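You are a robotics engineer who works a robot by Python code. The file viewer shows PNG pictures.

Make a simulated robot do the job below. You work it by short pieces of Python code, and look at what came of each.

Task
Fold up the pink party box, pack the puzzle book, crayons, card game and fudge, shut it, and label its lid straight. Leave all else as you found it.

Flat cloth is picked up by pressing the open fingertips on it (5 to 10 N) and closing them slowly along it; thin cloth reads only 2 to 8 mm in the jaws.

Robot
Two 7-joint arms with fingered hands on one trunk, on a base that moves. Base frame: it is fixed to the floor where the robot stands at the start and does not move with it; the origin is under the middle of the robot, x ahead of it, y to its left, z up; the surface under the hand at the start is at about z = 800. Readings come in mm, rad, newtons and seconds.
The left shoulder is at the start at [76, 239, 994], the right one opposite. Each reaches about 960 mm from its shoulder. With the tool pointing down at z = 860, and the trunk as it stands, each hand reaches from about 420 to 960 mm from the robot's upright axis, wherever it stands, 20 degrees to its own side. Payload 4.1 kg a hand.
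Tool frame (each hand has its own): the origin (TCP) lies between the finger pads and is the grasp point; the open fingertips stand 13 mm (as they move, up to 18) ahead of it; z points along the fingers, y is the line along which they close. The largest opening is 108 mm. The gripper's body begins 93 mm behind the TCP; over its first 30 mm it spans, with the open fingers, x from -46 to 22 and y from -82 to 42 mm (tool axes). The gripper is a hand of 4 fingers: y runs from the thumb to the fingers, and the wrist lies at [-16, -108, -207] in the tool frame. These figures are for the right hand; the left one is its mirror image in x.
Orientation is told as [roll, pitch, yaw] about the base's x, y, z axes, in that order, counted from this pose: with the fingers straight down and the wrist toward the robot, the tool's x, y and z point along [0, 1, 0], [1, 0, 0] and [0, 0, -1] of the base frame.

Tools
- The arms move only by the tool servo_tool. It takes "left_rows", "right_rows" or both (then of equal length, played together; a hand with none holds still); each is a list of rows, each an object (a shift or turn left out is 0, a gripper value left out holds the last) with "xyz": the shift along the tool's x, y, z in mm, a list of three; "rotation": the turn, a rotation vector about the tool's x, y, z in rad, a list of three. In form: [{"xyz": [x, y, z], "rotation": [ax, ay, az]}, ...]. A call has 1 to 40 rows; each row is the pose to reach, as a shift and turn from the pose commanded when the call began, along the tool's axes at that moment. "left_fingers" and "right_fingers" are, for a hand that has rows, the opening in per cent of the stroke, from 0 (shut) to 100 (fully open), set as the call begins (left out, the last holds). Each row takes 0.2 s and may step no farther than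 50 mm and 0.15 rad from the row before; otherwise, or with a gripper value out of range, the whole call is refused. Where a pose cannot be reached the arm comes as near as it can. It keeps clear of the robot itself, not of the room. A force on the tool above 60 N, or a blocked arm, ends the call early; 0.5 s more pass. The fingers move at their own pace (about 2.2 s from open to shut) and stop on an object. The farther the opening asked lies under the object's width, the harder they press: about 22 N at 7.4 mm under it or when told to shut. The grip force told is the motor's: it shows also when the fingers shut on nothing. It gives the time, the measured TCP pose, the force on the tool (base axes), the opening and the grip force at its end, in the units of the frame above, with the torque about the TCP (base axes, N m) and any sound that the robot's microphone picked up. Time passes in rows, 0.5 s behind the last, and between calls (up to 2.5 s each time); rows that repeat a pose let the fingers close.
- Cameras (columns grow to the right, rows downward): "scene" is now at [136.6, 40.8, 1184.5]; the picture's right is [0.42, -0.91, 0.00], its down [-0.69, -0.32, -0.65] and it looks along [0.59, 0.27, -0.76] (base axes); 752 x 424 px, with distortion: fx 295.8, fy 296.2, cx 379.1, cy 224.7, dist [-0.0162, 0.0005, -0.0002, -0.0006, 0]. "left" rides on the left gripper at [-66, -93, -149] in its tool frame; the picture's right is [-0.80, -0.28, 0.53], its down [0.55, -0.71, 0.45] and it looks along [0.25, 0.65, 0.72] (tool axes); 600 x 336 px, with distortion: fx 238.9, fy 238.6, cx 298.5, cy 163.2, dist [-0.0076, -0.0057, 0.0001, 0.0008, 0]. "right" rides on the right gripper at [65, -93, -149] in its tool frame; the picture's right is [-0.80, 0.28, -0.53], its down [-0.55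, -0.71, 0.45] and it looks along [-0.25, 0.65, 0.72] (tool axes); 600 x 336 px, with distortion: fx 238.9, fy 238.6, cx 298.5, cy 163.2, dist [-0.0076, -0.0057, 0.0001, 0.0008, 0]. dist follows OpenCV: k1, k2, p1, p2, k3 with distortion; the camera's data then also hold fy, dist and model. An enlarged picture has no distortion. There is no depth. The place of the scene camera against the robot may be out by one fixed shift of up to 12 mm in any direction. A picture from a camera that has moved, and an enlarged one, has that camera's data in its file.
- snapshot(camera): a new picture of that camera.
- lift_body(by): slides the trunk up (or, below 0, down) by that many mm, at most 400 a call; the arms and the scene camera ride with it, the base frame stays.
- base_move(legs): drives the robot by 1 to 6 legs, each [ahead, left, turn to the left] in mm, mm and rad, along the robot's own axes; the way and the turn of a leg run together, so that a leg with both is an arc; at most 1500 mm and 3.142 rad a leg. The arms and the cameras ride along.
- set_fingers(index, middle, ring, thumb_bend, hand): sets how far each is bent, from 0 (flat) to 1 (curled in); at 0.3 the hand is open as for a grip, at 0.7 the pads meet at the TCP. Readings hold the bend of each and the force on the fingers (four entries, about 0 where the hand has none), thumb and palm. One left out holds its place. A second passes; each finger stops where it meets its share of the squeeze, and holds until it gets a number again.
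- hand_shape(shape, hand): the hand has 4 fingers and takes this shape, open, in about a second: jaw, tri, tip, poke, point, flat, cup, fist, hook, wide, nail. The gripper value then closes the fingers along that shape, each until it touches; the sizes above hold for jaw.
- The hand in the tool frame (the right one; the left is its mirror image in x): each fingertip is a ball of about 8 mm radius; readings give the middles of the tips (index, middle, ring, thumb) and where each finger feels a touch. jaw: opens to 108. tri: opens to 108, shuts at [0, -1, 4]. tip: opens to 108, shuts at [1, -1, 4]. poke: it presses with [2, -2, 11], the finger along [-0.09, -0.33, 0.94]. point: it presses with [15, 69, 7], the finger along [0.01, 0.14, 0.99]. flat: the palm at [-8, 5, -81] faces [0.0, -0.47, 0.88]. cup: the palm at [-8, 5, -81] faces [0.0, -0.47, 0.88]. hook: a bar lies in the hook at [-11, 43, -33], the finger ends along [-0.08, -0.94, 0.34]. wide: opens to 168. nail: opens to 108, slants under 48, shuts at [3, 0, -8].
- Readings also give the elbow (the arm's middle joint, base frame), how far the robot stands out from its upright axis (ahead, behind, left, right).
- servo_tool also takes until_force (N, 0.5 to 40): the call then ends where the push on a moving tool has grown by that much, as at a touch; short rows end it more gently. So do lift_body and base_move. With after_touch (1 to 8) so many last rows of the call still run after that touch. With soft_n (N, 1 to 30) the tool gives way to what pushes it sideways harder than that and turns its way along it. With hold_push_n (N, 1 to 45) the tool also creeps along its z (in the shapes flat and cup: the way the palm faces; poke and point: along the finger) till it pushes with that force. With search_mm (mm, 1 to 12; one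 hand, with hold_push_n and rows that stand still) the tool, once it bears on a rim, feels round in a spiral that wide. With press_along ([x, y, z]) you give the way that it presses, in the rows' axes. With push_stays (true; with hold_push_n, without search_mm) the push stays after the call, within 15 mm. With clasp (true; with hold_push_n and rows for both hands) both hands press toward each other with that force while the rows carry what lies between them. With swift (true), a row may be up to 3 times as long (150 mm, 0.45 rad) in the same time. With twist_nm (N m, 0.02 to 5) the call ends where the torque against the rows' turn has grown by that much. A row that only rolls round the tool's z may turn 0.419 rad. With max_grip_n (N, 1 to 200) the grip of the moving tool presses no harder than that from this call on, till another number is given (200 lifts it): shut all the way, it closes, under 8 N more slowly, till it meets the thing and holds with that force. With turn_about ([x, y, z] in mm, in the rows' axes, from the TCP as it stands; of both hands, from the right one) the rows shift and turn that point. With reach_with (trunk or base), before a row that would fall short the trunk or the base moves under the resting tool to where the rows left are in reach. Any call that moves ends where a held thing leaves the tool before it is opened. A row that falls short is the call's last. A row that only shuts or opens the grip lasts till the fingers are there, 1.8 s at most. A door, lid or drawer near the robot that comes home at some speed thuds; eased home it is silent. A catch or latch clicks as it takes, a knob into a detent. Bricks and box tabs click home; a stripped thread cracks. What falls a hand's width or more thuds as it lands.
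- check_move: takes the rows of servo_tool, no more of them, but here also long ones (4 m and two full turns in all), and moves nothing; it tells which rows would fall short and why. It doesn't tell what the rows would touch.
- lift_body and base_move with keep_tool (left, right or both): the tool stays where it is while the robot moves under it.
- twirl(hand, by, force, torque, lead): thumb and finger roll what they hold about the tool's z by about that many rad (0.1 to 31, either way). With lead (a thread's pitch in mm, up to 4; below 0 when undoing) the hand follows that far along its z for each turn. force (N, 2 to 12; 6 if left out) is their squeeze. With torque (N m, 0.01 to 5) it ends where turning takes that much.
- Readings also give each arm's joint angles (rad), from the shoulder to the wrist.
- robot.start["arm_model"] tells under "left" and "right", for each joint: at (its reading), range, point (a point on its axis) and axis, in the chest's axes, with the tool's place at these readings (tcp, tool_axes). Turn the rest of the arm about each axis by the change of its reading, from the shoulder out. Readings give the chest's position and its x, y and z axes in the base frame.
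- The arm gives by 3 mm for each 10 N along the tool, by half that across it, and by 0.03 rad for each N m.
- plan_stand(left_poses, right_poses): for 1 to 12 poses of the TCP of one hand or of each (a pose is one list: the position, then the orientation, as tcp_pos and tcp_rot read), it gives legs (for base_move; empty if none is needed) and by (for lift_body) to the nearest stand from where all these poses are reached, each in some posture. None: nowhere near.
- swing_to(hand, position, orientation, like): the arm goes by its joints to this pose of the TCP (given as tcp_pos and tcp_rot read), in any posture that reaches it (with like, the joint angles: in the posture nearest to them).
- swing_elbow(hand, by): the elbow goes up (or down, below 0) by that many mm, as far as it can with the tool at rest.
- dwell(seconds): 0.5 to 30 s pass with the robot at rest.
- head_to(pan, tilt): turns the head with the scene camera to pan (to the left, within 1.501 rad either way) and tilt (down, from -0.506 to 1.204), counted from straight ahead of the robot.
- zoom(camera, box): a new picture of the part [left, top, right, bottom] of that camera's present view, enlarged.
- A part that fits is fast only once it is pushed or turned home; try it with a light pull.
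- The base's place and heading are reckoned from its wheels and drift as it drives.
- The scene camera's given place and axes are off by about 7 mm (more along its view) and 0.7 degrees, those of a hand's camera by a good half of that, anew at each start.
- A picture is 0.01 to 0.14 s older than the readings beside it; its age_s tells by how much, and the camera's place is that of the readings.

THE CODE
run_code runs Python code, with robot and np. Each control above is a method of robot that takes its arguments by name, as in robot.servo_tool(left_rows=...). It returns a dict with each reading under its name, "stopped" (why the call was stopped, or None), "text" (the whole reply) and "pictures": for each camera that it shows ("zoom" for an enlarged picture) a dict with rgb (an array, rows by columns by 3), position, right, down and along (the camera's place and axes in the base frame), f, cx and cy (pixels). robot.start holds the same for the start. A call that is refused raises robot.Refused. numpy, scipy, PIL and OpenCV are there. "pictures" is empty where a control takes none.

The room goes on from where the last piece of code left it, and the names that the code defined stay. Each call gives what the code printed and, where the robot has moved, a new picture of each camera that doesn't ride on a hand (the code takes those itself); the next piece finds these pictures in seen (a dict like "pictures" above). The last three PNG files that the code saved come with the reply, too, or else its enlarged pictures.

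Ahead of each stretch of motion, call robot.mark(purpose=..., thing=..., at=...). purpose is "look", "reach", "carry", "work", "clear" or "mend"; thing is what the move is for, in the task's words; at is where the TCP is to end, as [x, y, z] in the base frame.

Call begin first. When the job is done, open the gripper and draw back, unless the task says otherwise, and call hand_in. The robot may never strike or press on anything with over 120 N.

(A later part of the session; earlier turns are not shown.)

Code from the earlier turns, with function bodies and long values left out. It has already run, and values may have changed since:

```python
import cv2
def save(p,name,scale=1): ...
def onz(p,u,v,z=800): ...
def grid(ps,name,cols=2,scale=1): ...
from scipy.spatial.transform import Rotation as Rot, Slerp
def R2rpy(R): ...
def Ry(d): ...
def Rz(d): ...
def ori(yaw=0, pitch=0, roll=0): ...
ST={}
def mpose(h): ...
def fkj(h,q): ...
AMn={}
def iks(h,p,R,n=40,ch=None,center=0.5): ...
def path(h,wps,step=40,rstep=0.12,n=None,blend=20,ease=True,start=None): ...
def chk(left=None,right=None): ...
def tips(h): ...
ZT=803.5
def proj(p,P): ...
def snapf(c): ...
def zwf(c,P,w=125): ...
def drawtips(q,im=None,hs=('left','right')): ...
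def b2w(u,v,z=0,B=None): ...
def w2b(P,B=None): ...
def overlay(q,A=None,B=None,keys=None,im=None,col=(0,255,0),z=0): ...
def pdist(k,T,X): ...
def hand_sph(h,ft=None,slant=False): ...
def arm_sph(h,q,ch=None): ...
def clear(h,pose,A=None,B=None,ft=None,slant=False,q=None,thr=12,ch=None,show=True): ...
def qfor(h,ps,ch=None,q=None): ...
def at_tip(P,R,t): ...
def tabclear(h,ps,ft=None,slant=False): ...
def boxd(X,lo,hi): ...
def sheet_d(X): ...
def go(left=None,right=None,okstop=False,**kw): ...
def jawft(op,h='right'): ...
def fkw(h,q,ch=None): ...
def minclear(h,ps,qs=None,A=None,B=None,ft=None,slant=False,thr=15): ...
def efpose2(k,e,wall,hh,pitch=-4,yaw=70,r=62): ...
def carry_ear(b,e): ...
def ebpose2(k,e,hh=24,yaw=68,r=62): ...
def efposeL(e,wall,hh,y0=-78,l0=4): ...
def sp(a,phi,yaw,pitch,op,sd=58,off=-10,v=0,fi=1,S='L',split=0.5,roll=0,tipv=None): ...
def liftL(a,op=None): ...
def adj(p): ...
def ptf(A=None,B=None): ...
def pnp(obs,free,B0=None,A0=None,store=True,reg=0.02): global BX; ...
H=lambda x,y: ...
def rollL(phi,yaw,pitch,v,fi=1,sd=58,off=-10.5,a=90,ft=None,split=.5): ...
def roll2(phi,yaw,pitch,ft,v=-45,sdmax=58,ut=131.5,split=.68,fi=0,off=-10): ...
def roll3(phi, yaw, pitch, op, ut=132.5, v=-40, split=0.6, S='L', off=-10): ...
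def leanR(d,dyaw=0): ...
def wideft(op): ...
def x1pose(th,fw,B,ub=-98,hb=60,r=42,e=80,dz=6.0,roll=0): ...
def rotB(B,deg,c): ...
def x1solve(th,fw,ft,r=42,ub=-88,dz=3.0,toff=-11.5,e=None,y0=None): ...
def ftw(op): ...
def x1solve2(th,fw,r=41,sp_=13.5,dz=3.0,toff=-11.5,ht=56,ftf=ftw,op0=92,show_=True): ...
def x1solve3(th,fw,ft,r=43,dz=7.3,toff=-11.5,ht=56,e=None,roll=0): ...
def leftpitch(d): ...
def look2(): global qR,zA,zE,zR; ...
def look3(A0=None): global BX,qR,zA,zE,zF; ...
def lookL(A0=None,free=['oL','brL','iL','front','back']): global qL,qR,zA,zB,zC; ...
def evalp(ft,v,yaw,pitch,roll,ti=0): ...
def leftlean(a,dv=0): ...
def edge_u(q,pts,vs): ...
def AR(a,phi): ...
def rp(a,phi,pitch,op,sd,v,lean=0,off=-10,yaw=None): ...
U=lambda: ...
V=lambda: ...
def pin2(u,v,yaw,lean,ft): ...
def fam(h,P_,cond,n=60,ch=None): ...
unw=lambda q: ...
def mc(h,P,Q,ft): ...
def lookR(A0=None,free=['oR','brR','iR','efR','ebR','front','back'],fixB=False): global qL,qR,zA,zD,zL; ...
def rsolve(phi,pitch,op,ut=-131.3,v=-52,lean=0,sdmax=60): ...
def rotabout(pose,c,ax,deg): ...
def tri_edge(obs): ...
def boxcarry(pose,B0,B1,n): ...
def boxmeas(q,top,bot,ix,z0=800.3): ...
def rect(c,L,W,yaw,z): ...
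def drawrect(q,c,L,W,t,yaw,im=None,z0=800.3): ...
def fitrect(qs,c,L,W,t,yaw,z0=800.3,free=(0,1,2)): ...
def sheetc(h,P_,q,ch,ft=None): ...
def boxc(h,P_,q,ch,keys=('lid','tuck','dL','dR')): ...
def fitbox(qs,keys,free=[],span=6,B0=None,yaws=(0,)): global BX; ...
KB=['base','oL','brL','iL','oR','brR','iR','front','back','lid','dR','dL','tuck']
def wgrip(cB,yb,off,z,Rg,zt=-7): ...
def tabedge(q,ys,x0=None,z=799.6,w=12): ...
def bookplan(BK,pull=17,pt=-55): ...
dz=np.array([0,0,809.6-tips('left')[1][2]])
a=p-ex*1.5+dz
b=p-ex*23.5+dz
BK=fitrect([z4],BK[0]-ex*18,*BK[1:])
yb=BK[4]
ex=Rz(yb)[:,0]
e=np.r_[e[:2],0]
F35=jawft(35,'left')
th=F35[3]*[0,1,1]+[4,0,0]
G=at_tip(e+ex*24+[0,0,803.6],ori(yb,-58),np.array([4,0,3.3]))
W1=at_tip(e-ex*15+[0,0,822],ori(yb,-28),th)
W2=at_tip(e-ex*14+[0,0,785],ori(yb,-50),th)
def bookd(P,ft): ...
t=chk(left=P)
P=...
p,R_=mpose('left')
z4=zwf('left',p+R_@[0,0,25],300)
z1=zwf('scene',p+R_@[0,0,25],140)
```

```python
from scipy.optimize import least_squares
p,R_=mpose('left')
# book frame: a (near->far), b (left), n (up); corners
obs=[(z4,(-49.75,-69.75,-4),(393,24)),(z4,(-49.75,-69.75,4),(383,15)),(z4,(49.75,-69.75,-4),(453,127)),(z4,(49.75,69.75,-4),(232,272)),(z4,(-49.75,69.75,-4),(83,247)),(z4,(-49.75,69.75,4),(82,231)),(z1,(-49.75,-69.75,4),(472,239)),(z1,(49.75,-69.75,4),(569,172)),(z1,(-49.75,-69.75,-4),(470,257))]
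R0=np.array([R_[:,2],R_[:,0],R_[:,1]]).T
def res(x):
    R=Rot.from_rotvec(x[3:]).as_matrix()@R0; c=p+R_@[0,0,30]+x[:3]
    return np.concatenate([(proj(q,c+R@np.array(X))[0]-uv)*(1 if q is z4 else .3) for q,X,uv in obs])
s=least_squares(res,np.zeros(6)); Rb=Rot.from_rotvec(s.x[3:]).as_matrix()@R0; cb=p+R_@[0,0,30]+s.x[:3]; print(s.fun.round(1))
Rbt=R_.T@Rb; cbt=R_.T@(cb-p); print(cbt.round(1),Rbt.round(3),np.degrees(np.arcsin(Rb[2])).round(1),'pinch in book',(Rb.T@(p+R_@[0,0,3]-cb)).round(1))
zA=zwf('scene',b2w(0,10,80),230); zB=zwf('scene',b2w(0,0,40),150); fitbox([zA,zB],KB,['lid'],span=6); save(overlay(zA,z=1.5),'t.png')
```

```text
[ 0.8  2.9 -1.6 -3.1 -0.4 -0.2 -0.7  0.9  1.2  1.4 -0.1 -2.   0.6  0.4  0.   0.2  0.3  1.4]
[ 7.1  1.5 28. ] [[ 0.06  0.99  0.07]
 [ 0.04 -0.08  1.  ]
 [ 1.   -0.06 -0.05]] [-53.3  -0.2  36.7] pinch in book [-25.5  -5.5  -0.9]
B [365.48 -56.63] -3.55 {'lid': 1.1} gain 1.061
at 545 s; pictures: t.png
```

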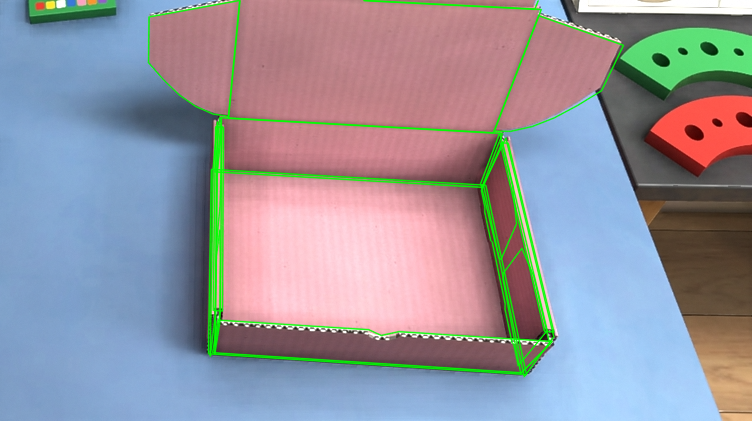

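```python
BX=np.array([363.0,-58.0,np.radians(-3.3)]); YB=np.degrees(BX[2]); T=ptf()
def bookpose(theta,v0,h0,u=0):
    Rb_=Rz(YB)@Ry(theta); c=b2w(u,v0,h0)-Rb_@[49.75,0,-4]; R=Rb_@Rbt.T; return c-R@cbt,R
bkc=np.array([cbt+Rbt@[a,b,n] for a in(-49.75,0,49.75) for b in(-69.75,0,69.75) for n in(-4,4)])
for th_ in(53,48,44):
    P_=bookpose(th_,63,0); print(th_,w2b(P_[0]).round(),np.degrees(R2rpy(P_[1])).round(1)); clear('left',P_,thr=15); clear('left',P_,thr=15,slant=True); print('    book',[(k,round(float(pdist(k,T,P_[0]+bkc@P_[1].T).min()),1)) for k in('back','lid')])
LOW=[(47,76,-39,8),(45,78,-35,16),(42,81,-30,25),(38,84,-24,34),(34,87,-18,43),(30,90,-12,52),(26,93,-7,60),(22,96,-3,60),(19,103,0,60),(17,109,1,60)]
def lowpose(th_,s_,pt,op,v0=65,u=-6,yaw=None):
    t=np.radians(th_); ball=b2w(u,v0-s_*np.cos(t)-7.5*np.sin(t),s_*np.sin(t)-7.5*np.cos(t)); ft=jawft(op,'left')
    return at_tip(ball,ori(YB+2 if yaw is None else yaw,pt),ft[3]),ft
for x in LOW:
    P_,ft=lowpose(*x); f=w2b(P_[0]+P_[1]@ft[1]); t=np.radians(max(x[0],20)); print(x,w2b(P_[0]).round(),'thumb',w2b(P_[0]+P_[1]@ft[3]).round(),'finger over book',round((f[1]-65)*np.sin(t)+f[2]*np.cos(t)-16,1),clear('left',P_,ft=ft,thr=14,show=False)[:2],clear('left',P_,ft=ft,thr=14,show=False,slant=True)[:1])
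```

```text
53 [-5. 19. 64.] [ -0.2 -34.5  -8.7]
    []
    []
    book [('back', 6.4), ('lid', 52.2)]
48 [-5. 13. 60.] [  0.4 -39.5  -9.1]
    []
    []
    book [('back', 6.8), ('lid', 56.6)]
44 [-5.  9. 57.] [  1.  -43.5  -9.5]
    [(10.4, 'front', 'thumb')]
    [(6.7, 'front', 'thumb')]
    book [('back', 7.3), ('lid', 60.1)]
(47, 76, -39, 8) [-5. 16. 61.] thumb [-6.  8. 50.] finger over book 1.6 [] []
(45, 78, -35, 16) [-6. 17. 62.] thumb [-6.  5. 50.] finger over book 9.5 [] []
(42, 81, -30, 25) [-6. 17. 62.] thumb [-6. -0. 49.] finger over book 17.3 [] []
(38, 84, -24, 34) [-7. 18. 59.] thumb [-6. -6. 46.] finger over book 22.5 [] []
(34, 87, -18, 43) [-7. 18. 55.] thumb [ -6. -11.  42.] finger over book 24.8 [] []
(30, 90, -12, 52) [-8. 18. 48.] thumb [ -6. -17.  39.] finger over book 23.5 [(12.7, 'back', 'index'), (13.4, 'back', 'index_tip')] [(12.7, 'back', 'index')]
(26, 93, -7, 60) [-8. 18. 41.] thumb [ -6. -22.  34.] finger over book 18.9 [(7.3, 'back', 'index'), (8.0, 'back', 'index_tip')] [(7.3, 'back', 'index')]
(22, 96, -3, 60) [-8. 13. 34.] thumb [ -6. -27.  29.] finger over book 9.0 [(9.8, 'back', 'index'), (10.5, 'back', 'index_tip')] [(9.8, 'back', 'index')]
(19, 103, 0, 60) [-8.  5. 29.] thumb [ -6. -35.  26.] finger over book 0.7 [] [(10.6, 'front', 'thumb')]
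(17, 109, 1, 60) [-8. -1. 26.] thumb [ -6. -41.  25.] finger over book -4.6 [(13.4, 'base', 'index_tip'), (13.4, 'base', 'middle_tip')] [(4.2, 'front', 'thumb')]
at 545 s; pictures: none, as the robot has not moved
```

```python
TD=bookpose(48,65,0,u=5); A1=bookpose(52,40,108,u=215); A2=bookpose(51,52,100,u=30); A3=bookpose(49,62,45,u=5); A4=bookpose(48,65,9,u=5)
P=path('left',[A1,A2,A3,A4],step=36,blend=25); o=qfor('left',P); print(len(P),min(k[3] for k in o),max(k[1] for k in o),o[-1][0].round(2))
c=minclear('left',P,qs=[k[0] for k in o],thr=15); bm=min(pdist(k,T,a+bkc@R.T).min() for a,R in P for k in('oL','brL','front','back','lid','dL')); print(bm,min(sheet_d(a+bkc@R.T).min() for a,R in P),min((a+bkc@R.T)[:,2].min() for a,R in P))
t=chk(left=P+[TD])
if 'every row' in t and bm>6 and not c:
    robot.mark(purpose="carry",thing="puzzle book",at=TD[0].round().tolist())
    r=go(left=P,okstop=True)
    if r['stopped'] is None:
        r=go(left=[(TD[0]+[0,0,z],TD[1]) for z in(6,3,0,-3,-6)],until_force=2,okstop=True); print(w2b(mpose('left')[0]),w2b(TD[0]))
zA=zwf('scene',b2w(0,10,50),170); z4=zwf('left',b2w(0,30,30),330); grid([overlay(zA,z=1.5,keys=['base','back','front']),overlay(z4,z=1.5,keys=['base','back','front','iR'])],'g.png')
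```

```text
20 0.0 0.0006347780505289621 [-0.06 -0.27 -0.75  1.19 -1.73 -0.62  1.64]
   left []
5.667959121791401 87.47054472892268 812.4999999999999
every row is in reach
left fingertips at the last pose, as now bent (base frame): [[387.0, -70.0, 866.0], [389.0, -50.0, 866.0], [389.0, -33.0, 868.0], [372.0, -59.0, 857.0]]
at 545 s; pictures: scene, g.png
```

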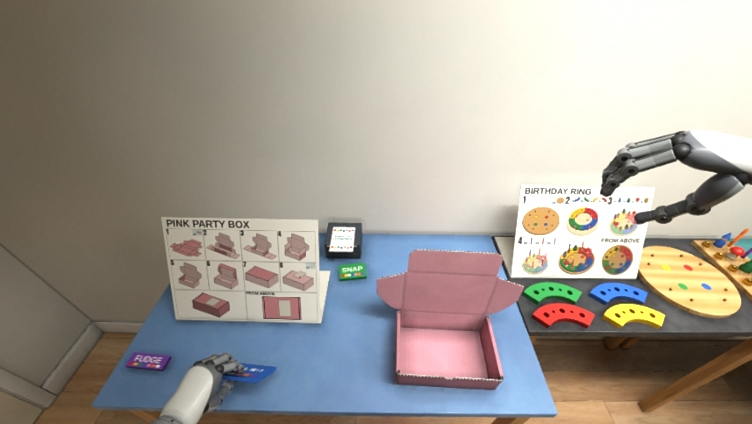

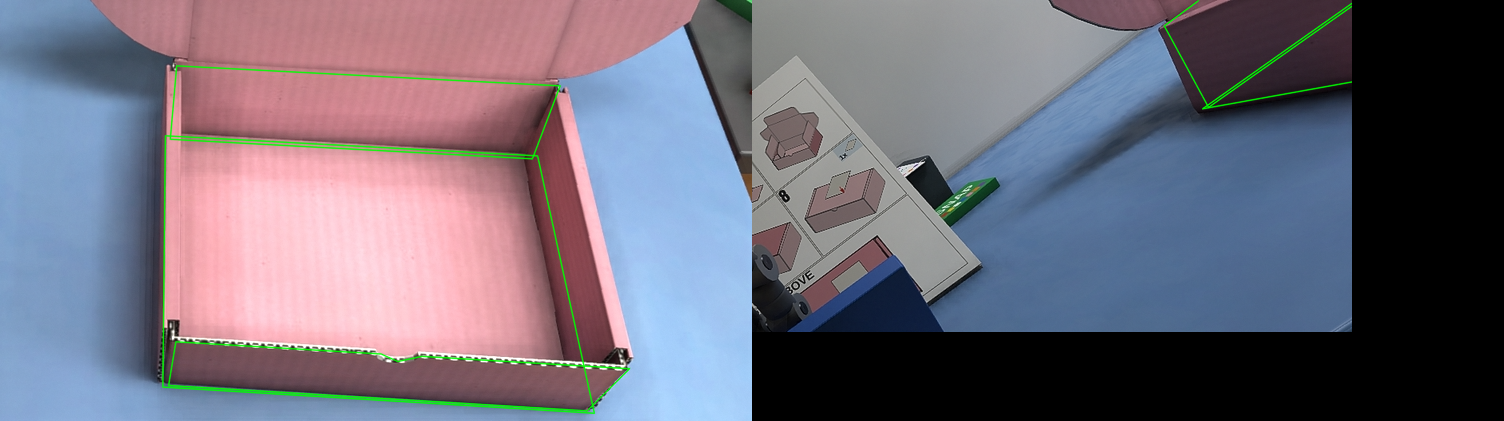

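```python
TD=bookpose(48,64,0,u=5); A3=bookpose(49,60,45,u=5); A4=bookpose(48,64,9,u=5)
P=path('left',[A1,A2,A3,A4],step=36,blend=25)
robot.mark(purpose="carry",thing="puzzle book",at=TD[0].round().tolist())
r=go(left=P,okstop=True)
if r['stopped'] is None:
    r=go(left=[(TD[0]+[0,0,z],TD[1]) for z in(6,3,0,-3,-6)],until_force=2,okstop=True); print(w2b(mpose('left')[0]),w2b(TD[0]),ST['left_joint angles'])
zA=zwf('scene',b2w(0,10,50),170); z4=snapf('left'); grid([overlay(zA,z=1.5,keys=['base','back','front']),overlay(z4,z=1.5,keys=['base','back','front','iR'])],'g.png',scale=1.2)
```

```text
t=550.3 stopped=None
 left: p=[378.2 -57.9 871.3] rpy=[  0.7 -39.7  -9.1] F=[0.3, -0.5, -0.7] M=[-0.01, -0.01, 0.01] w=6.5 g=21.8 ff=[9.9, 3.2, 2.4, 0.1, 15.9, 0.1]
  >left_touch: [[-9.1, 4.5, 3.6], [9.2, 2.3, 4.2], [25.7, 1.4, -0.7], [0.4, -4.2, 2.7]]
t=551.8 stopped=stopped in row 5 (left hand): the force on the tool changed by as much as was asked; the commanded pose now lies on the row's line, as far along as the tool got
 left: p=[375.8 -60.  863.9] rpy=[  0.6 -39.   -9.2] F=[-0.2, 0.0, -0.5] M=[0.0, 0.0, 0.01] w=6.7 g=21.7 ff=[10.1, 3.4, 2.6, 0.0, 16.1, 0.0]
  >left_touch: [[-8.8, 2.8, 4.2], [9.1, 1.7, 3.8], [25.7, 1.2, -0.7], [-0.7, -4.0, 0.6]]
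[-1.26 12.89 60.4 ] [-0.32 14.07 60.27] [0.311, -0.026, -1.299, 1.21, -1.133, -1.121, 1.737]
at 552 s; pictures: scene, g.png
```

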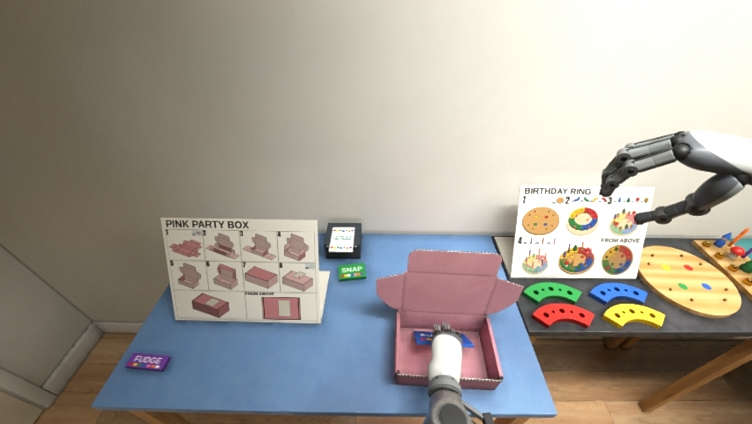

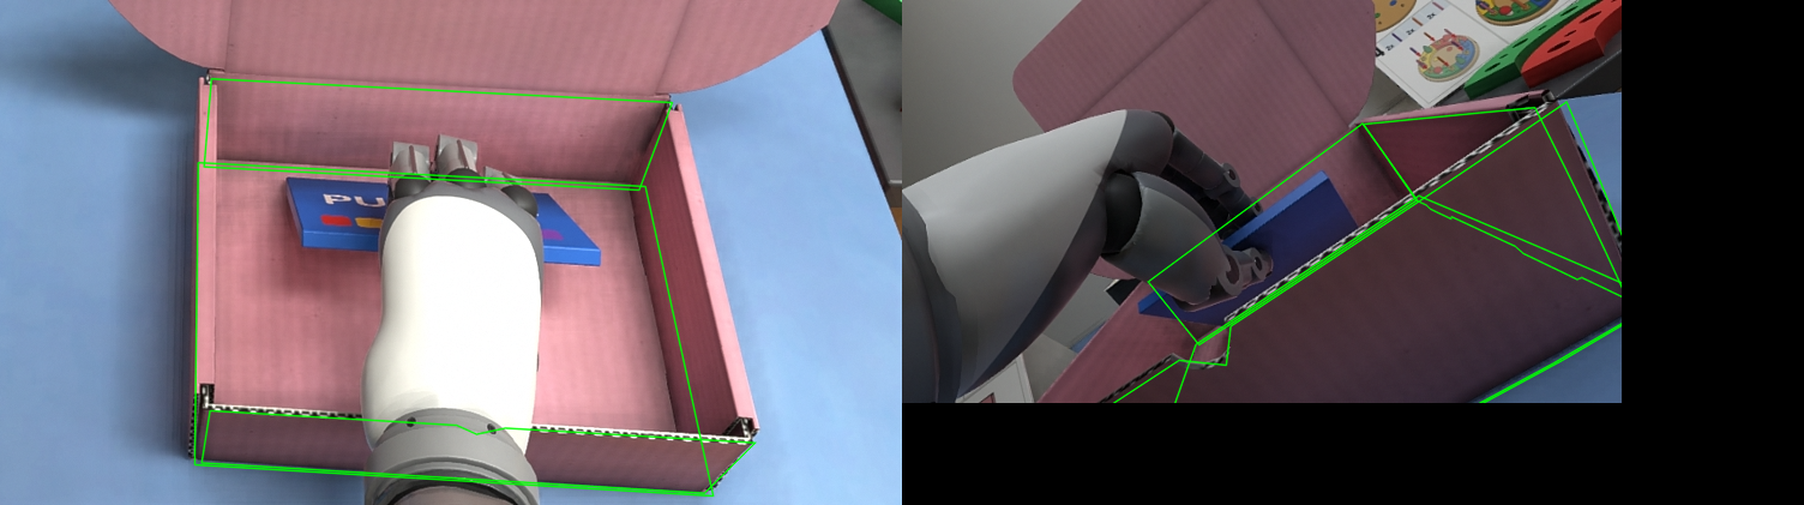

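```python
tb=w2b(tips('left')[3]); print(tb)
LOW=[(47.5,76,-38,6),(45.5,78,-35,14),(42,81,-30,24),(38,84,-24,34),(34,87,-18,43),(30,90,-12,52),(26,93,-7,60),(22.5,96,-4,60)]
P=[lowpose(*x,v0=64.5,u=tb[0],yaw=np.interp(i,[0,7],[-9,-4]))[0] for i,x in enumerate(LOW)]; F60=jawft(60,'left')
P+=[at_tip(b2w(tb[0],v_,h_),ori(-4,pt),F60[3]) for v_,h_,pt in((-34,28,-1.5),(-39,28,0),(-40,29,0),(-40,42,0),(-40,68,-1),(-40,100,-2),(-42,128,-3))]
c=minclear('left',P[6:],ft=F60,thr=12); c=minclear('left',P[6:],ft=F60,thr=12,slant=True)
t=chk(left=P)
if 'every row' in t:
    robot.mark(purpose="clear",thing="puzzle book",at=P[-1][0].round().tolist())
    r=go(left=P,lf=60,okstop=True); print(ST['left_joint angles'])
zA=zwf('scene',b2w(0,10,50),170); z4=snapf('left'); grid([overlay(zA,z=1.5,keys=['base','back','front']),z4],'g.png',scale=1.2)
```

```text
[-1.24  6.04 52.29]
   left [(8.1, 'back', 'ring', 0), (8.6, 'back', 'index', 0), (8.8, 'back', 'ring_tip', 0), (9.3, 'back', 'index_tip', 0), (11.3, 'lid', 'ring', 0)]
   left [(5.6, 'front', 'thumb', 4), (7.1, 'front', 'thumb_tip', 4), (8.1, 'back', 'ring', 0), (8.6, 'back', 'index', 0), (8.8, 'back', 'ring_tip', 0), (9.3, 'back', 'index_tip', 0), (11.3, 'lid', 'ring', 0)]
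every row is in reach
left fingertips at the last pose, as now bent (base frame): [[369.0, -73.0, 935.0], [371.0, -55.0, 934.0], [370.0, -36.0, 938.0], [351.0, -63.0, 935.0]]
t=555.3 stopped=None
 left: p=[362.2 -62.5 937.2] rpy=[-0.4 -3.1 -4.1] F=[0.5, -1.1, 0.0] M=[0.03, -0.03, -0.03] w=63.3 g=0.1 ff=[0.1, 0.0, 0.0, 0.1, 0.0, 0.0]
[0.665, -0.003, -1.304, 1.644, -0.073, -1.649, 1.433]
at 555 s; pictures: scene, g.png
```

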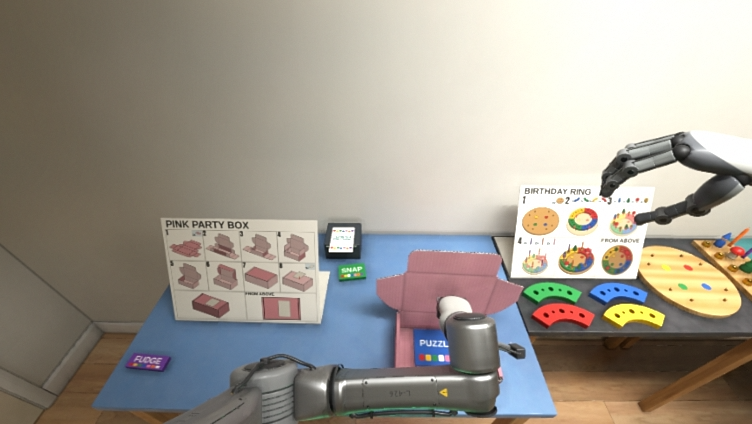

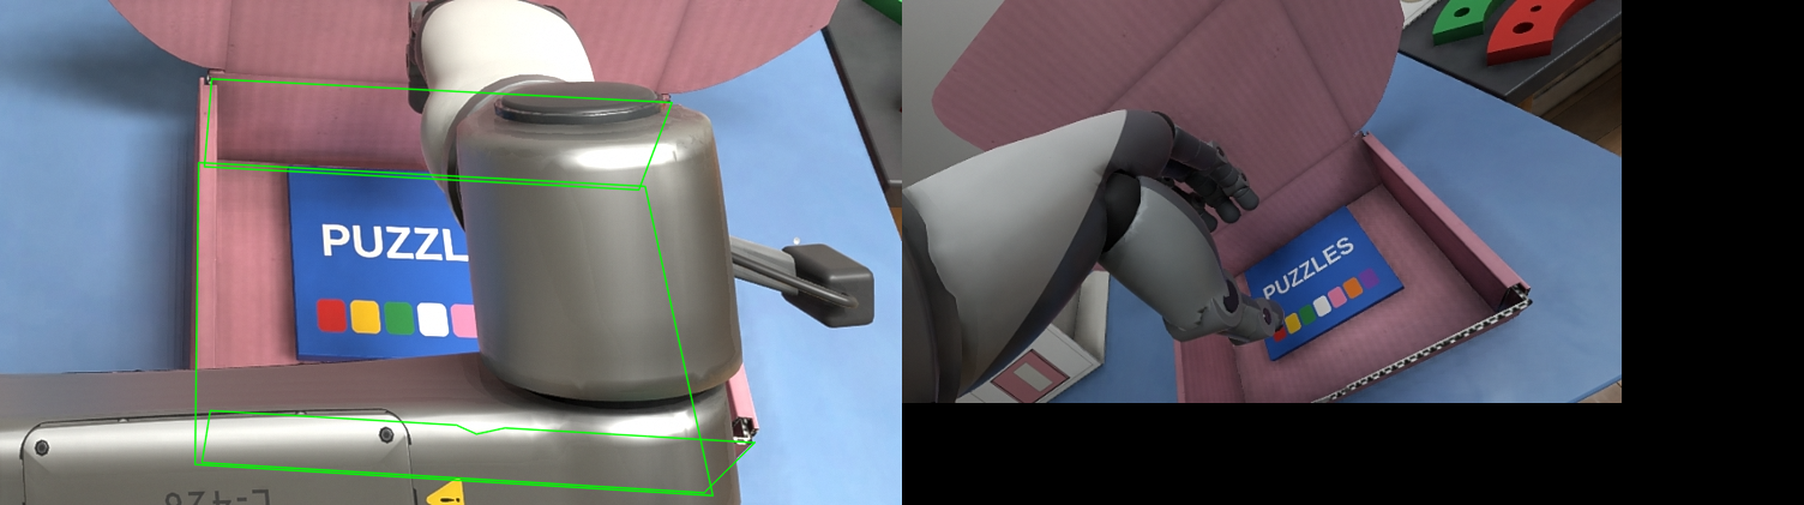

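```python
qR=snapf('right'); print(qR['position'],proj(qR,[745,505,810])); z1=zwf('right',[745,480,820],130); qL=snapf('left')
z4=zwf('left',b2w(0,20,8),200); BKin=fitrect([z4],b2w(6,22,8),139.5,99.5,8,-3,z0=ZT); print(w2b(BKin[0]))
grid([qR,z1,drawrect(z4,*BKin,z0=ZT)],'g.png',scale=1.3)
```

```text
[ 207.9  -333.29 1415.42] [[209.03 164.45]]
rect [388.2 -56.5  -2.1 139.5  99.5   8. ]
[ 2.91 25.02  8.  ]
at 555 s; pictures: g.png
```

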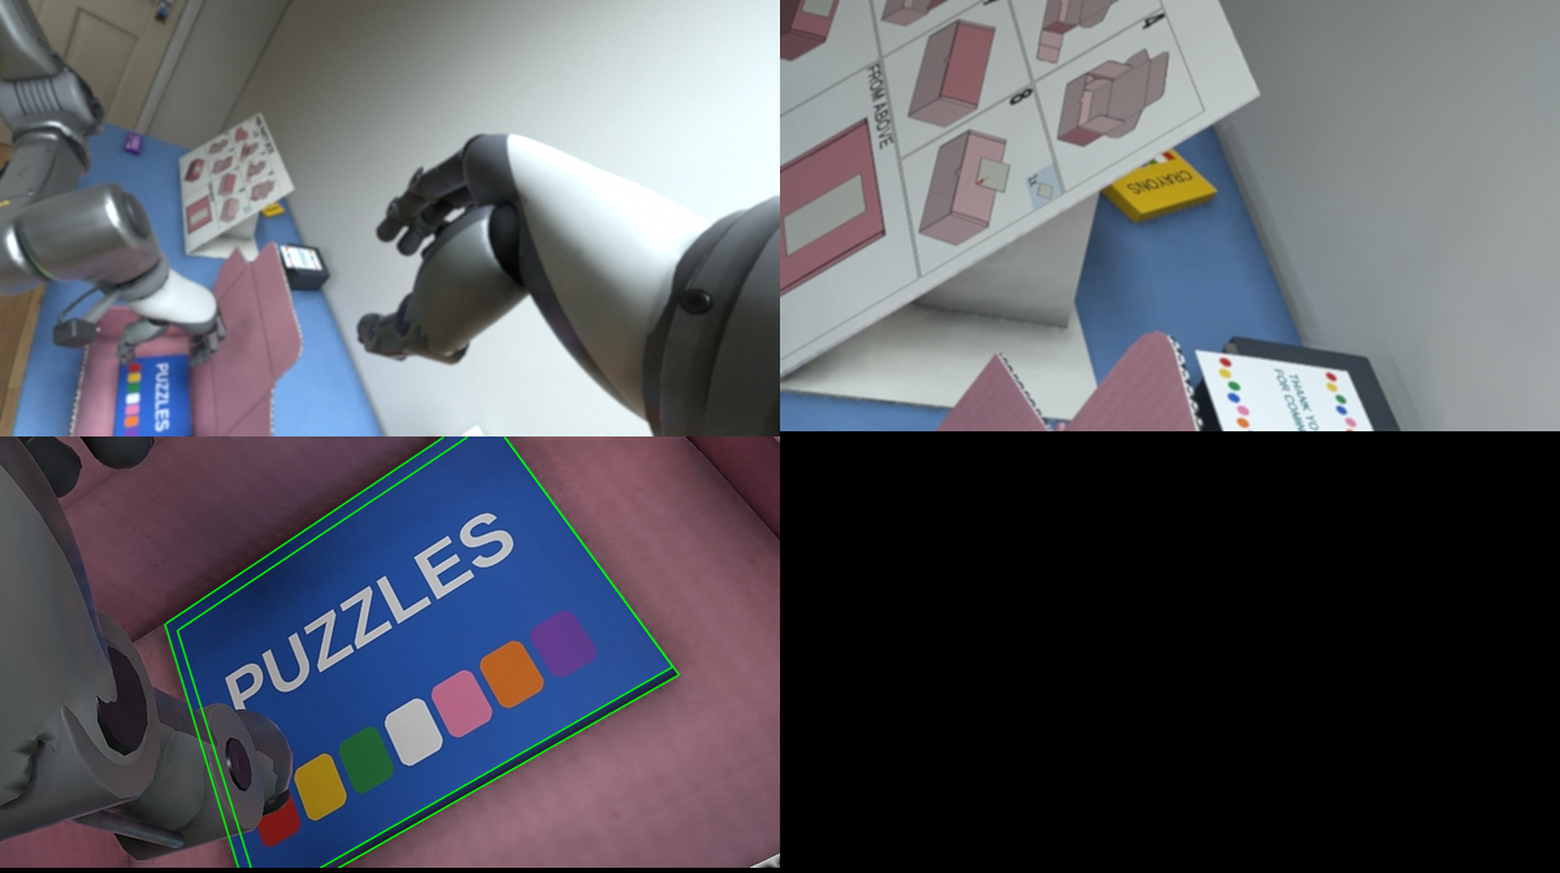

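```python
z2=zwf('right',onz(z1,290,140,810),60); save(z2,'t.png',2); save(z1,'g.png',2)
print([onz(z1,x/1.3,y/1.3,799.6).round() for x,y in((1068-780,327),(917-780,304),(1096-780,385),(1076-780,300),(1240-780,180),(1300-780,330))])
```

```text
[array([648., 361., 800.]), array([552., 363., 800.]), array([655., 309., 800.]), array([660., 389., 800.]), array([848., 579., 800.]), array([843., 395., 800.])]
at 555 s; pictures: t.png, g.png
```

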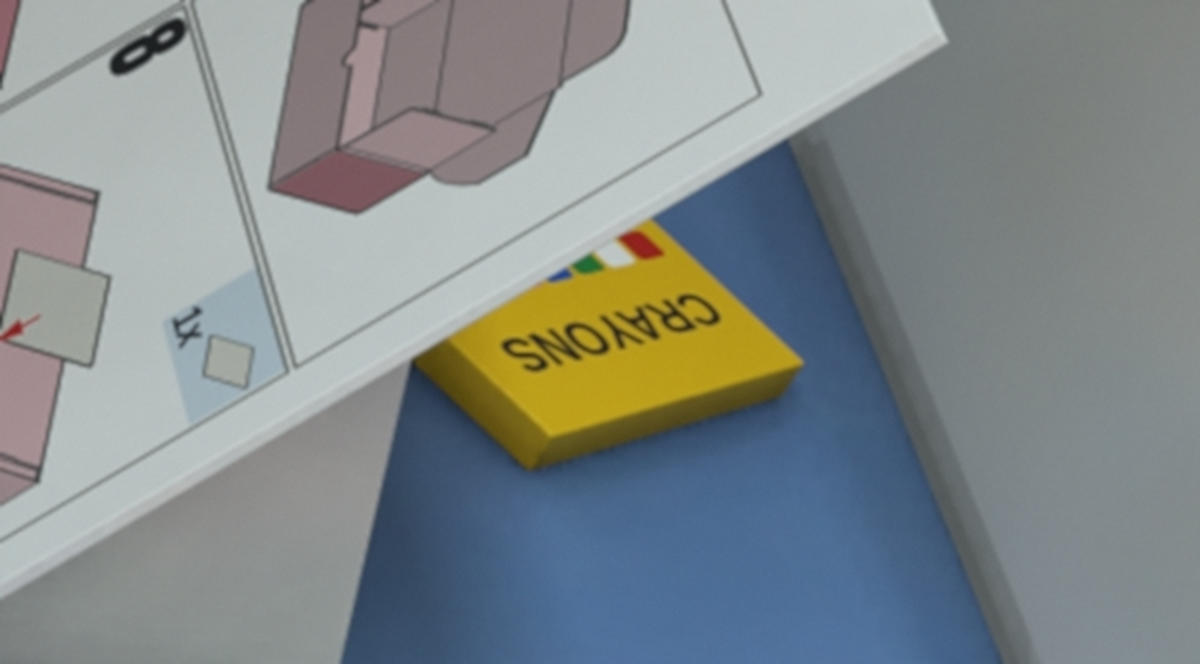

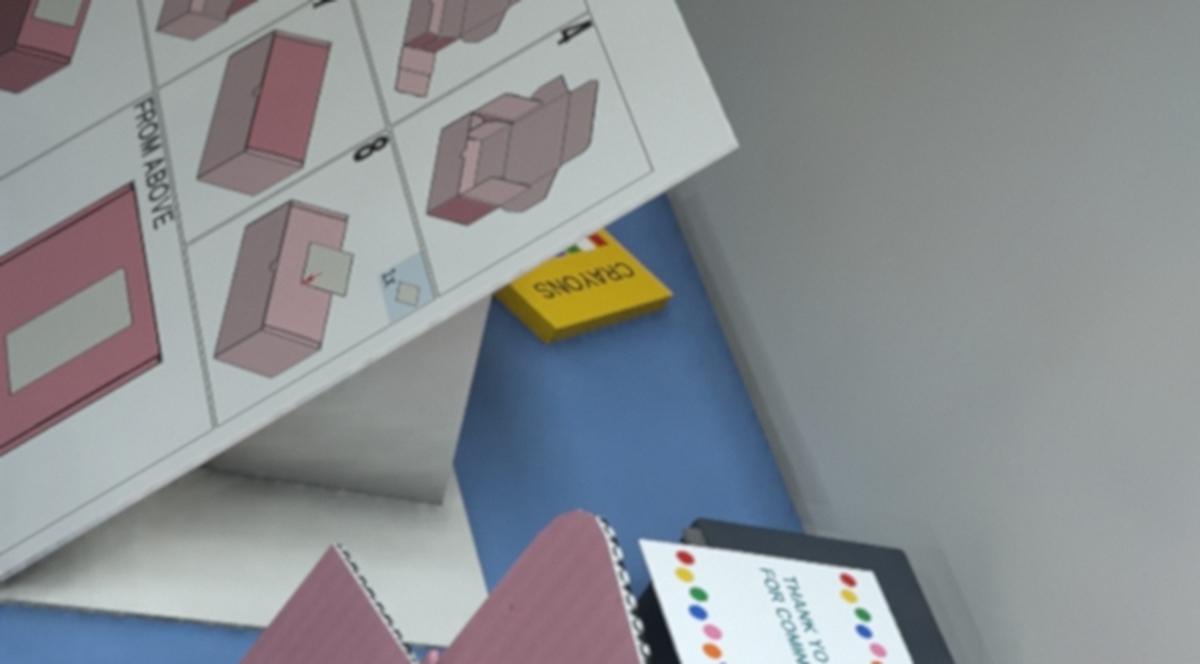

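```python
for t in(12,14,16,18):
    A_=onz(z2,552/2,438/2,799.6+t); B_=onz(z2,803/2,364/2,799.6+t); C_=onz(z2,652/2,221/2,799.6+t); D_=onz(z2,440/2,345/2,799.6+t)
    print(t,A_.round(1),onz(z2,532/2,469/2,799.6).round(1),B_.round(1),onz(z2,782/2,399/2,799.6).round(1),'len',np.linalg.norm(B_-A_).round(1),'dir',np.degrees(np.arctan2(*(B_-A_)[[1,0]])).round(1),np.degrees(np.arctan2(*(C_-B_)[[1,0]])).round(1),np.linalg.norm(C_-B_).round(1),np.degrees(np.arctan2(*(D_-A_)[[1,0]])).round(1))
print([onz(z2,x/2,y/2,813).round(1) for x,y in((640,245),(612,335))])
# references in the same picture: sheet corner, label
print(proj(z1,[601,260,1068])*2,proj(z1,[645,192,815])*2,proj(z1,[826,400,800])*2)
```

```text
12 [726.8 485.8 811.6] [728.8 488.9 799.6] [806.4 537.1 811.6] [807.4 537.6 799.6] len 94.7 dir 32.8 121.7 53.5 128.6
14 [725.1 483.1 813.6] [728.8 488.9 799.6] [804.4 534.2 813.6] [807.4 537.6 799.6] len 94.4 dir 32.8 121.7 53.3 128.6
16 [723.4 480.4 815.6] [728.8 488.9 799.6] [802.5 531.3 815.6] [807.4 537.6 799.6] len 94.1 dir 32.8 121.7 53.1 128.6
18 [721.7 477.7 817.6] [728.8 488.9 799.6] [800.5 528.5 817.6] [807.4 537.6 799.6] len 93.7 dir 32.8 121.7 53.0 128.6
[array([770.6, 568.9, 813. ]), array([752.4, 528.9, 813. ])]
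[[725.13 151.59]] [[546.09 785.43]] [[769.59 496.04]]
at 555 s; pictures: none, as the robot has not moved
```

```python
def sheet_d(X):
    o=np.array([458,266,801.]); e1=np.array([14,441,0.]); e1/=np.linalg.norm(e1); e2=np.array([145,-4,268.]); e2-=e1*(e1@e2); L2=np.linalg.norm(e2); e2/=L2; n=np.cross(e1,e2)
    Lc=(X-o)@np.array([e1,e2,n]).T
    d=boxd(Lc,[0,0,-3],[442,L2,4])
    ds=boxd(X,[560,355,800],[652,615,900]); ds2=boxd(X,[560,355,800],[625,615,1000])
    return np.minimum.reduce([d,ds,ds2,boxd(X,[460,264,800],[662,706,804]),boxd(X,[430,-1300,760],[840,-335,830]),boxd(X,[615,-800,800],[840,-325,1075]),boxd(X,[843,-2000,0],[900,2000,2000]),boxd(X,[712,165,800],[820,292,890]),boxd(X,[690,188,878],[720,268,890])])
print(ST['trunk travel left (down, up)'],ST['chest position'],ST['robot x, y, heading'])
def chfor(bx,by,hd,z): return (np.array([bx,by,z])+Rz(hd)@[4,0,0],Rz(hd))
F70=jawft(75,'left'); T=ptf()
tg={'cray':([750,539,812],ori(-58,0,-7)),'inA':([385,-25,822],ori(-3,0,-7)),'inB':([375,-25,822],ori(-93,0,-7)),'fudge':([345,702,812],ori(-4,0,-7))}
for bx,by,hd,z in((0,330,-45,1420),(30,330,-35,1420),(30,300,-45,1370),(30,330,-55,1420),(60,330,-25,1420)):
    ch=chfor(bx,by,hd,z); print(bx,by,hd,z)
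    for k,(p,R) in tg.items():
        P_=(np.array(p,float),R); s=[(q,e,m,sheetc('left',P_,q,ch,F70),boxc('left',P_,q,ch)) for q,e,m in iks('left',*P_,n=24,ch=ch,center=.2) if -1.8<q[4]+q[6]<4.8]
        s.sort(key=lambda x:-min(x[2]*120,x[3],x[4]))
        print('   ',k,[(q.round(1).tolist(),e.round().tolist(),round(m,2),round(a),round(b)) for q,e,m,a,b in s[:2 if k=='cray' else 1]])
```

```text
[-877.0, 63.0] [-128.2, 106.9, 1371.6] [-133.1, 113.5, 0.002]
0 330 -45 1420
    cray [([-0.1, 1.0, -0.2, 1.1, 1.9, -0.7, -1.1], [448.0, 675.0, 1214.0], 0.95, -4, 507), ([-0.1, 0.8, 0.2, 1.1, 1.5, -1.0, -1.0], [416.0, 650.0, 1162.0], 1.0, -30, 487)]
    inA [([0.5, 0.2, -1.4, 1.4, -0.0, -1.6, 2.2], [398.0, 330.0, 1099.0], 0.39, 134, 115)]
    inB [([0.2, 0.1, -0.5, 1.6, 0.4, -1.1, -0.3], [291.0, 395.0, 1047.0], 0.46, 173, -2)]
    fudge [([0.2, 1.1, -2.3, 1.9, 2.4, 1.6, 0.0], [480.0, 665.0, 1244.0], 0.23, 57, 507)]
30 330 -35 1420
    cray [([0.1, 1.1, -0.5, 1.2, 1.9, -0.6, -0.9], [465.0, 713.0, 1228.0], 0.92, 0, 504), ([0.0, 0.9, -0.1, 1.2, 1.5, -0.9, -0.9], [423.0, 695.0, 1170.0], 1.12, -29, 502)]
    inA [([0.6, 0.1, -1.5, 1.3, -0.0, -1.6, 2.2], [386.0, 333.0, 1102.0], 0.42, 145, 122)]
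    inB [([0.4, 0.2, -1.1, 1.5, 0.5, -0.9, 0.1], [389.0, 416.0, 1079.0], 0.57, 120, -2)]
    fudge [([-0.6, 1.3, -1.1, 2.0, 2.2, 0.9, -0.6], [329.0, 845.0, 1333.0], 0.47, 57, 572)]
30 300 -45 1370
    cray [([0.8, 1.3, -2.5, 1.3, 1.4, 0.8, 0.4], [606.0, 557.0, 1322.0], 0.0, -3, 449), ([-0.3, 1.1, -0.1, 1.3, 1.9, -0.7, -0.9], [450.0, 703.0, 1212.0], 0.8, -7, 483)]
    inA [([0.1, -0.0, -0.9, 1.6, -0.6, -1.6, 1.7], [269.0, 355.0, 992.0], 0.36, 199, 136)]
    inB [([0.1, 0.1, -0.6, 1.8, 0.4, -1.2, -0.2], [305.0, 398.0, 991.0], 0.49, 147, -2)]
    fudge [([0.1, 1.2, -2.3, 2.0, 2.2, 1.6, -0.0], [499.0, 669.0, 1225.0], 0.23, 57, 462)]
30 330 -55 1420
    cray [([-0.5, 0.9, 0.1, 1.2, 1.9, -0.7, -1.1], [452.0, 678.0, 1219.0], 0.67, -3, 494), ([-0.1, 0.5, 1.2, 0.8, -2.2, 1.3, 1.6], [420.0, 563.0, 1105.0], 0.64, -36, 398)]
    inA [([0.5, 0.4, -1.5, 1.6, 0.1, -1.7, 2.5], [468.0, 288.0, 1114.0], 0.29, 80, 72)]
    inB [([-0.0, 0.1, -0.4, 1.7, 0.3, -1.1, -0.2], [299.0, 398.0, 1039.0], 0.46, 167, -2)]
    fudge [([-0.1, 1.0, -2.2, 1.8, 2.4, 1.7, 0.1], [495.0, 633.0, 1211.0], 0.3, 57, 465)]
60 330 -25 1420
    cray [([0.4, 1.0, -0.9, 1.2, 1.9, -0.5, -0.8], [480.0, 738.0, 1238.0], 0.94, 3, 501), ([0.7, 0.1, 1.5, 1.0, -0.1, -1.5, -1.7], [494.0, 448.0, 1148.0], 0.45, -20, 307)]
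    inA [([0.6, -0.1, -1.6, 1.2, 0.0, -1.5, 2.2], [370.0, 337.0, 1109.0], 0.24, 162, 130)]
    inB [([0.3, -0.1, -0.9, 1.4, 0.4, -1.0, -0.3], [298.0, 396.0, 1062.0], 0.25, 174, -2)]
    fudge [([-0.5, 1.3, -1.1, 2.1, 2.3, 0.8, -0.8], [292.0, 882.0, 1327.0], 0.42, 57, 577)]
at 555 s; pictures: none, as the robot has not moved
```

```python
import inspect
r=robot.snapshot(camera='scene'); 
from PIL import Image
Image.fromarray(r['pictures']['scene']['rgb']).resize((1504,848),Image.LANCZOS).save('s.png')
print(r['text'][:1500])
```

```text
taken
at 555 s; pictures: s.png
```

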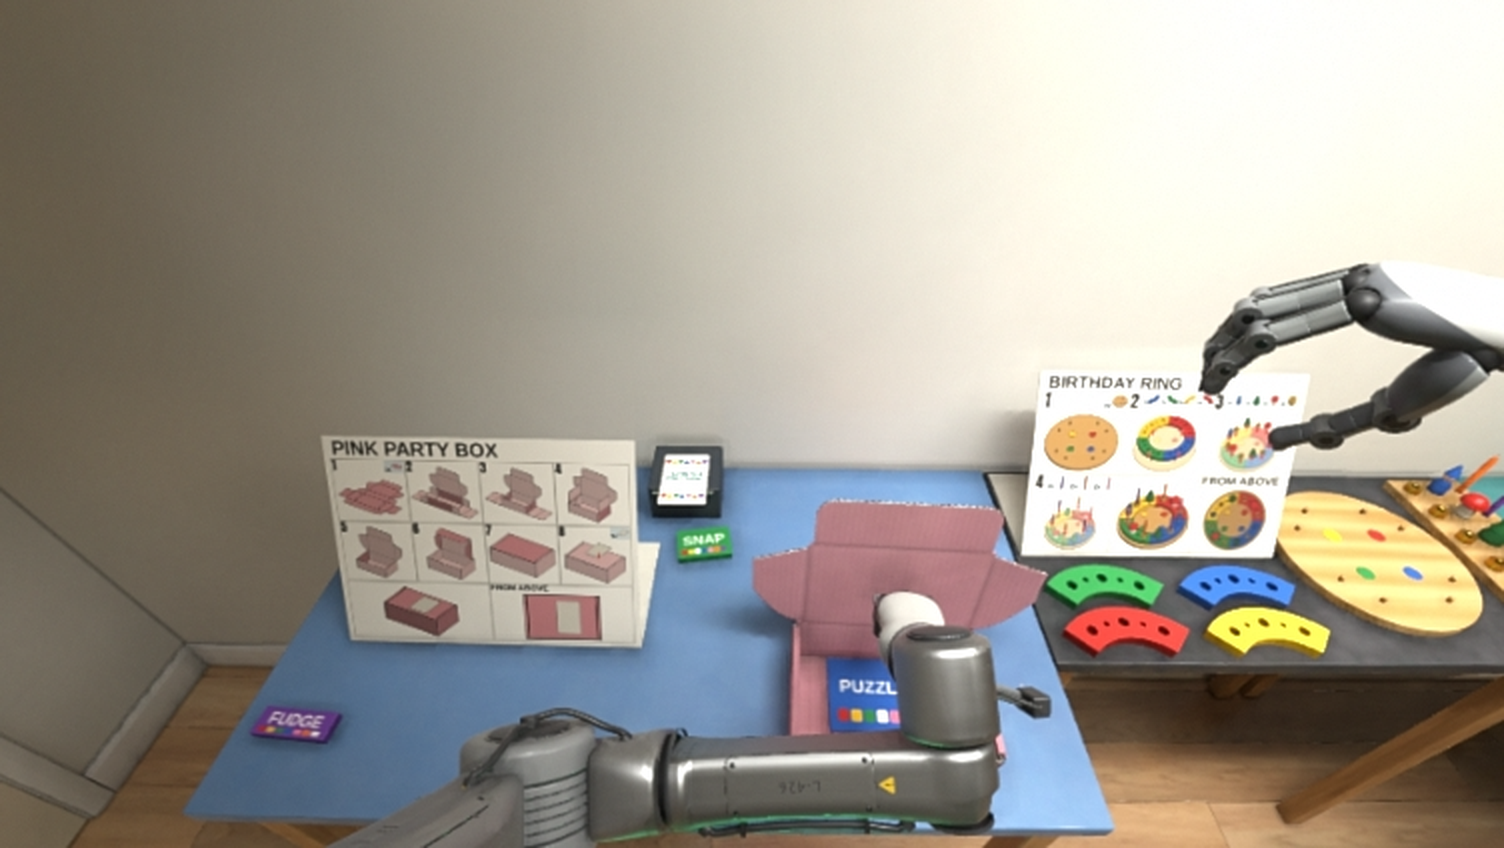

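```python
def sheetparts(h,P_,q,ch,ft=None):
    S=[(P_[0]+P_[1]@a,r,n) for a,r,n in hand_sph(h,ft)]+arm_sph(h,q,ch)
    X=np.array([s[0] for s in S]); r=np.array([s[1] for s in S]); nm=np.array([s[2] for s in S]); d=sheet_d(X)-r
    return sorted([(round(float(d[nm==n].min()),0),str(n),X[nm==n][np.argmin(d[nm==n])].round(0).tolist()) for n in set(nm)])
ft=jawft(80,'left')
Pc=(np.array([750,539,812.]),ori(-58,0,-7))
print(Pc[1])
for st in [(30,330,-25,1420),(60,330,-45,1420),(-60,400,0,1420),(-60,500,-20,1420),(-60,600,-30,1420)]:
    ch=chfor(*st)
    for q,el,mg in iks('left',*Pc,n=25,ch=ch)[:4]:
        print(st,q.round(2),el.round(0),round(mg,2),sheetparts('left',Pc,q,ch,ft)[:3])
print(AMn['left']['lo'],AMn['left']['hi'])
P,R,pts=fkw('left',ST['left_joint angles']); print(pts.round(0))
```

```text
[[ 0.84  0.53 -0.1 ]
 [ 0.53 -0.85 -0.06]
 [-0.12  0.   -0.99]]
(30, 330, -25, 1420) [ 0.33  0.88 -0.56  1.09  1.67 -0.75 -0.88] [ 438.  708. 1193.] 1.03 [(-19.0, 'fore', [625.0, 645.0, 1094.0]), (11.0, 'cam', [658.0, 596.0, 976.0]), (27.0, 'palm', [795.0, 546.0, 909.0])]
(30, 330, -25, 1420) [ 0.26  0.68 -0.13  1.08  1.31 -1.   -0.91] [ 409.  671. 1142.] 0.98 [(-41.0, 'fore', [614.0, 631.0, 1074.0]), (11.0, 'cam', [658.0, 596.0, 976.0]), (27.0, 'palm', [795.0, 546.0, 909.0])]
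(30, 330, -25, 1420) [ 0.51  0.98 -1.35  0.78 -0.25  0.59  1.44] [ 472.  703. 1228.] 0.72 [(-44.0, 'fore', [619.0, 704.0, 1064.0]), (11.0, 'cam', [658.0, 596.0, 976.0]), (27.0, 'palm', [795.0, 546.0, 909.0])]
(30, 330, -25, 1420) [ 0.33  0.78 -0.45  0.62 -1.22  0.86  1.7 ] [ 434.  680. 1168.] 0.56 [(-40.0, 'fore', [610.0, 702.0, 1037.0]), (11.0, 'cam', [658.0, 596.0, 976.0]), (27.0, 'palm', [795.0, 546.0, 909.0])]
(60, 330, -45, 1420) [-0.25  0.66  0.37  1.35  1.31 -1.04 -0.91] [ 404.  666. 1131.] 0.87 [(-45.0, 'fore', [613.0, 629.0, 1070.0]), (11.0, 'cam', [658.0, 596.0, 976.0]), (27.0, 'palm', [795.0, 546.0, 909.0])]
(60, 330, -45, 1420) [-0.27  0.89 -0.06  0.92 -1.09  0.77  1.7 ] [ 444.  699. 1183.] 0.85 [(-37.0, 'fore', [614.0, 709.0, 1043.0]), (11.0, 'cam', [658.0, 596.0, 976.0]), (27.0, 'palm', [795.0, 546.0, 909.0])]
(60, 330, -45, 1420) [-0.24  0.73  0.29  0.9  -1.48  0.96  1.75] [ 423.  673. 1146.] 0.84 [(-38.0, 'fore', [607.0, 699.0, 1028.0]), (11.0, 'cam', [658.0, 596.0, 976.0]), (27.0, 'palm', [795.0, 546.0, 909.0])]
(60, 330, -45, 1420) [-0.17  0.58  0.64  0.91 -1.84  1.15  1.74] [ 411.  634. 1112.] 0.82 [(-36.0, 'fore', [601.0, 683.0, 1014.0]), (11.0, 'cam', [658.0, 596.0, 976.0]), (27.0, 'palm', [795.0, 546.0, 909.0])]
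[-1.15 -0.4  -2.57  0.03 -2.86 -2.01 -3.  ] [2.97 2.57 2.57 2.51 2.86 2.01 3.  ]
[[ -61.  270. 1373.]
 [ -47.  342. 1378.]
 [  20.  335. 1285.]
 [ 179.  287. 1072.]
 [ 196.  179. 1063.]
 [ 242.  -38. 1139.]
 [ 277.  -40. 1098.]]
at 555 s; pictures: none, as the robot has not moved
```

```python
from scipy.optimize import minimize
def armclr(h,q,ch):
    a=arm_sph(h,q,ch); X=np.array([s[0] for s in a]); r=np.array([s[1] for s in a]); return sheet_d(X)-r
def armpts(h,q,ch):
    c,cR=ch; P,R,pts,J=fkj(h,q); ax=J[3:].T; w5=pts[4]+ax[4]*((pts[5]-pts[4])@ax[4]); t=np.linspace(0,1,10)[:,None]
    X=np.vstack([pts[2]+(pts[3]-pts[2])*t,pts[3]+(pts[4]-pts[3])*t[::3],pts[4]+(w5-pts[4])*t,w5+(pts[5]-w5)*t[::3]]); r=np.r_[[58]*10,[55]*4,[45]*10,[45]*4]
    return X@cR.T+c,r,cR@P+c,cR@R
def opt_stand(h,pose,st0,bnds,q0):
    m=AMn[h]
    def un(x): return x[:7],chfor(x[7]*300,x[8]*300,np.degrees(x[9]),x[10]*300)
    def eq(x):
        q,ch=un(x); X,r,P,R=armpts(h,q,ch); return np.r_[(P-pose[0])/100,cv2.Rodrigues(pose[1]@R.T)[0].ravel()]
    def ineq(x):
        q,ch=un(x); X,r,P,R=armpts(h,q,ch)
        return np.r_[(sheet_d(X)-r)/100-x[11],(np.hypot(x[7]*300-275,x[8]*300-735)-365)/100]
    x0=np.r_[q0,st0[0]/300,st0[1]/300,np.radians(st0[2]),st0[3]/300,0]
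    b=[(l+.2,u-.2) for l,u in zip(m['lo'],m['hi'])]+[(bnds[0][0]/300,bnds[0][1]/300),(bnds[1][0]/300,bnds[1][1]/300),tuple(np.radians(bnds[2])),(bnds[3][0]/300,bnds[3][1]/300),(-1,1)]
    b[3]=(0.45,2.3)
    s=minimize(lambda x:-x[11],x0,method='SLSQP',bounds=b,constraints=[dict(type='eq',fun=eq),dict(type='ineq',fun=ineq)],options=dict(maxiter=60))
    x=s.x; return (np.abs(eq(x)).max(),round(x[11]*100,1),np.array([x[7]*300,x[8]*300,np.degrees(x[9]),x[10]*300]).round(0),x[:7].round(2))
import time; t0=time.time()
for yaw,roll in[(-58,0),(-58,-7),(32,0),(122,0)]:
    pose=(np.array([750,539,812.]),ori(yaw,0,roll))
    print(yaw,roll,[a[:2] for a in sheetparts('left',pose,np.zeros(7),chfor(-2000,0,0,1400),ft)[:3]])
    for st0,bn in[((0,350,-25,1420),((-200,20),(100,500),(-50,20),(1100,1425))),((-80,700,-30,1400),((-200,20),(500,900),(-60,20),(1100,1425)))]:
        res=[]
        for q,el,mg in iks('left',*pose,n=12,ch=chfor(*st0))[:4]:
            o=opt_stand('left',pose,st0,bn,q)
            if o[0]<0.01: res.append(o)
        for o in sorted(res,key=lambda o:-o[1])[:3]: print('   ',o[1:])
    print(time.time()-t0)
print({k:ST[k] for k in ST if 'stand' in k or 'out' in k})
```

```text
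-58 0 [(-6.0, 'cam'), (30.0, 'ring'), (31.0, 'ring_tip')]
    (np.float64(0.0), array([   0.,  350.,  -25., 1420.]), array([ 0.43,  0.92, -0.8 ,  1.11,  1.65, -0.54, -0.79]))
    (np.float64(0.0), array([   0.,  350.,  -25., 1420.]), array([ 0.37,  0.76, -0.49,  0.64, -1.27,  0.74,  1.71]))
    (np.float64(0.0), array([   0.,  350.,  -25., 1420.]), array([ 0.34,  0.57,  0.16,  0.64, -1.9 ,  0.96,  1.7 ]))
0.4495539665222168
-58 -7 [(11.0, 'cam'), (27.0, 'palm'), (28.0, 'ring')]
    (np.float64(0.0), array([   0.,  350.,  -25., 1420.]), array([ 0.43,  0.8 , -0.53,  0.93,  1.65, -0.81, -0.94]))
    (np.float64(0.0), array([   0.,  350.,  -25., 1420.]), array([ 0.82,  0.31,  1.57,  0.61, -0.17, -1.31, -1.63]))
    (np.float64(-36.3), array([  20.,  280.,  -27., 1424.]), array([ 0.36,  0.84, -0.63,  0.45, -0.9 ,  0.91,  1.5 ]))
1.1033825874328613
32 0 [(-7.0, 'wrist'), (32.0, 'index'), (33.0, 'index_tip')]
    (np.float64(0.0), array([   0.,  350.,  -25., 1420.]), array([ 0.41,  0.8 , -0.99,  1.26,  0.22, -1.09,  1.88]))
    (np.float64(0.0), array([   0.,  350.,  -25., 1420.]), array([ 0.92,  0.91, -1.69,  1.07, -2.41,  0.83, -1.14]))
    (np.float64(0.0), array([   0.,  350.,  -25., 1420.]), array([ 0.96, -0.16,  1.86,  1.01, -1.22, -0.41,  0.23]))
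1.5936198234558105
122 0 [(-22.0, 'cam'), (11.0, 'wrist'), (30.0, 'ring_tip')]
2.123455762863159
{'stands out': [568.0, 289.0, 305.0, 678.0], "left joints allow a turn about the tool's z of": [4.538, -0.349], "right joints allow a turn about the tool's z of": [0.524, -5.236]}
at 555 s; pictures: none, as the robot has not moved
```

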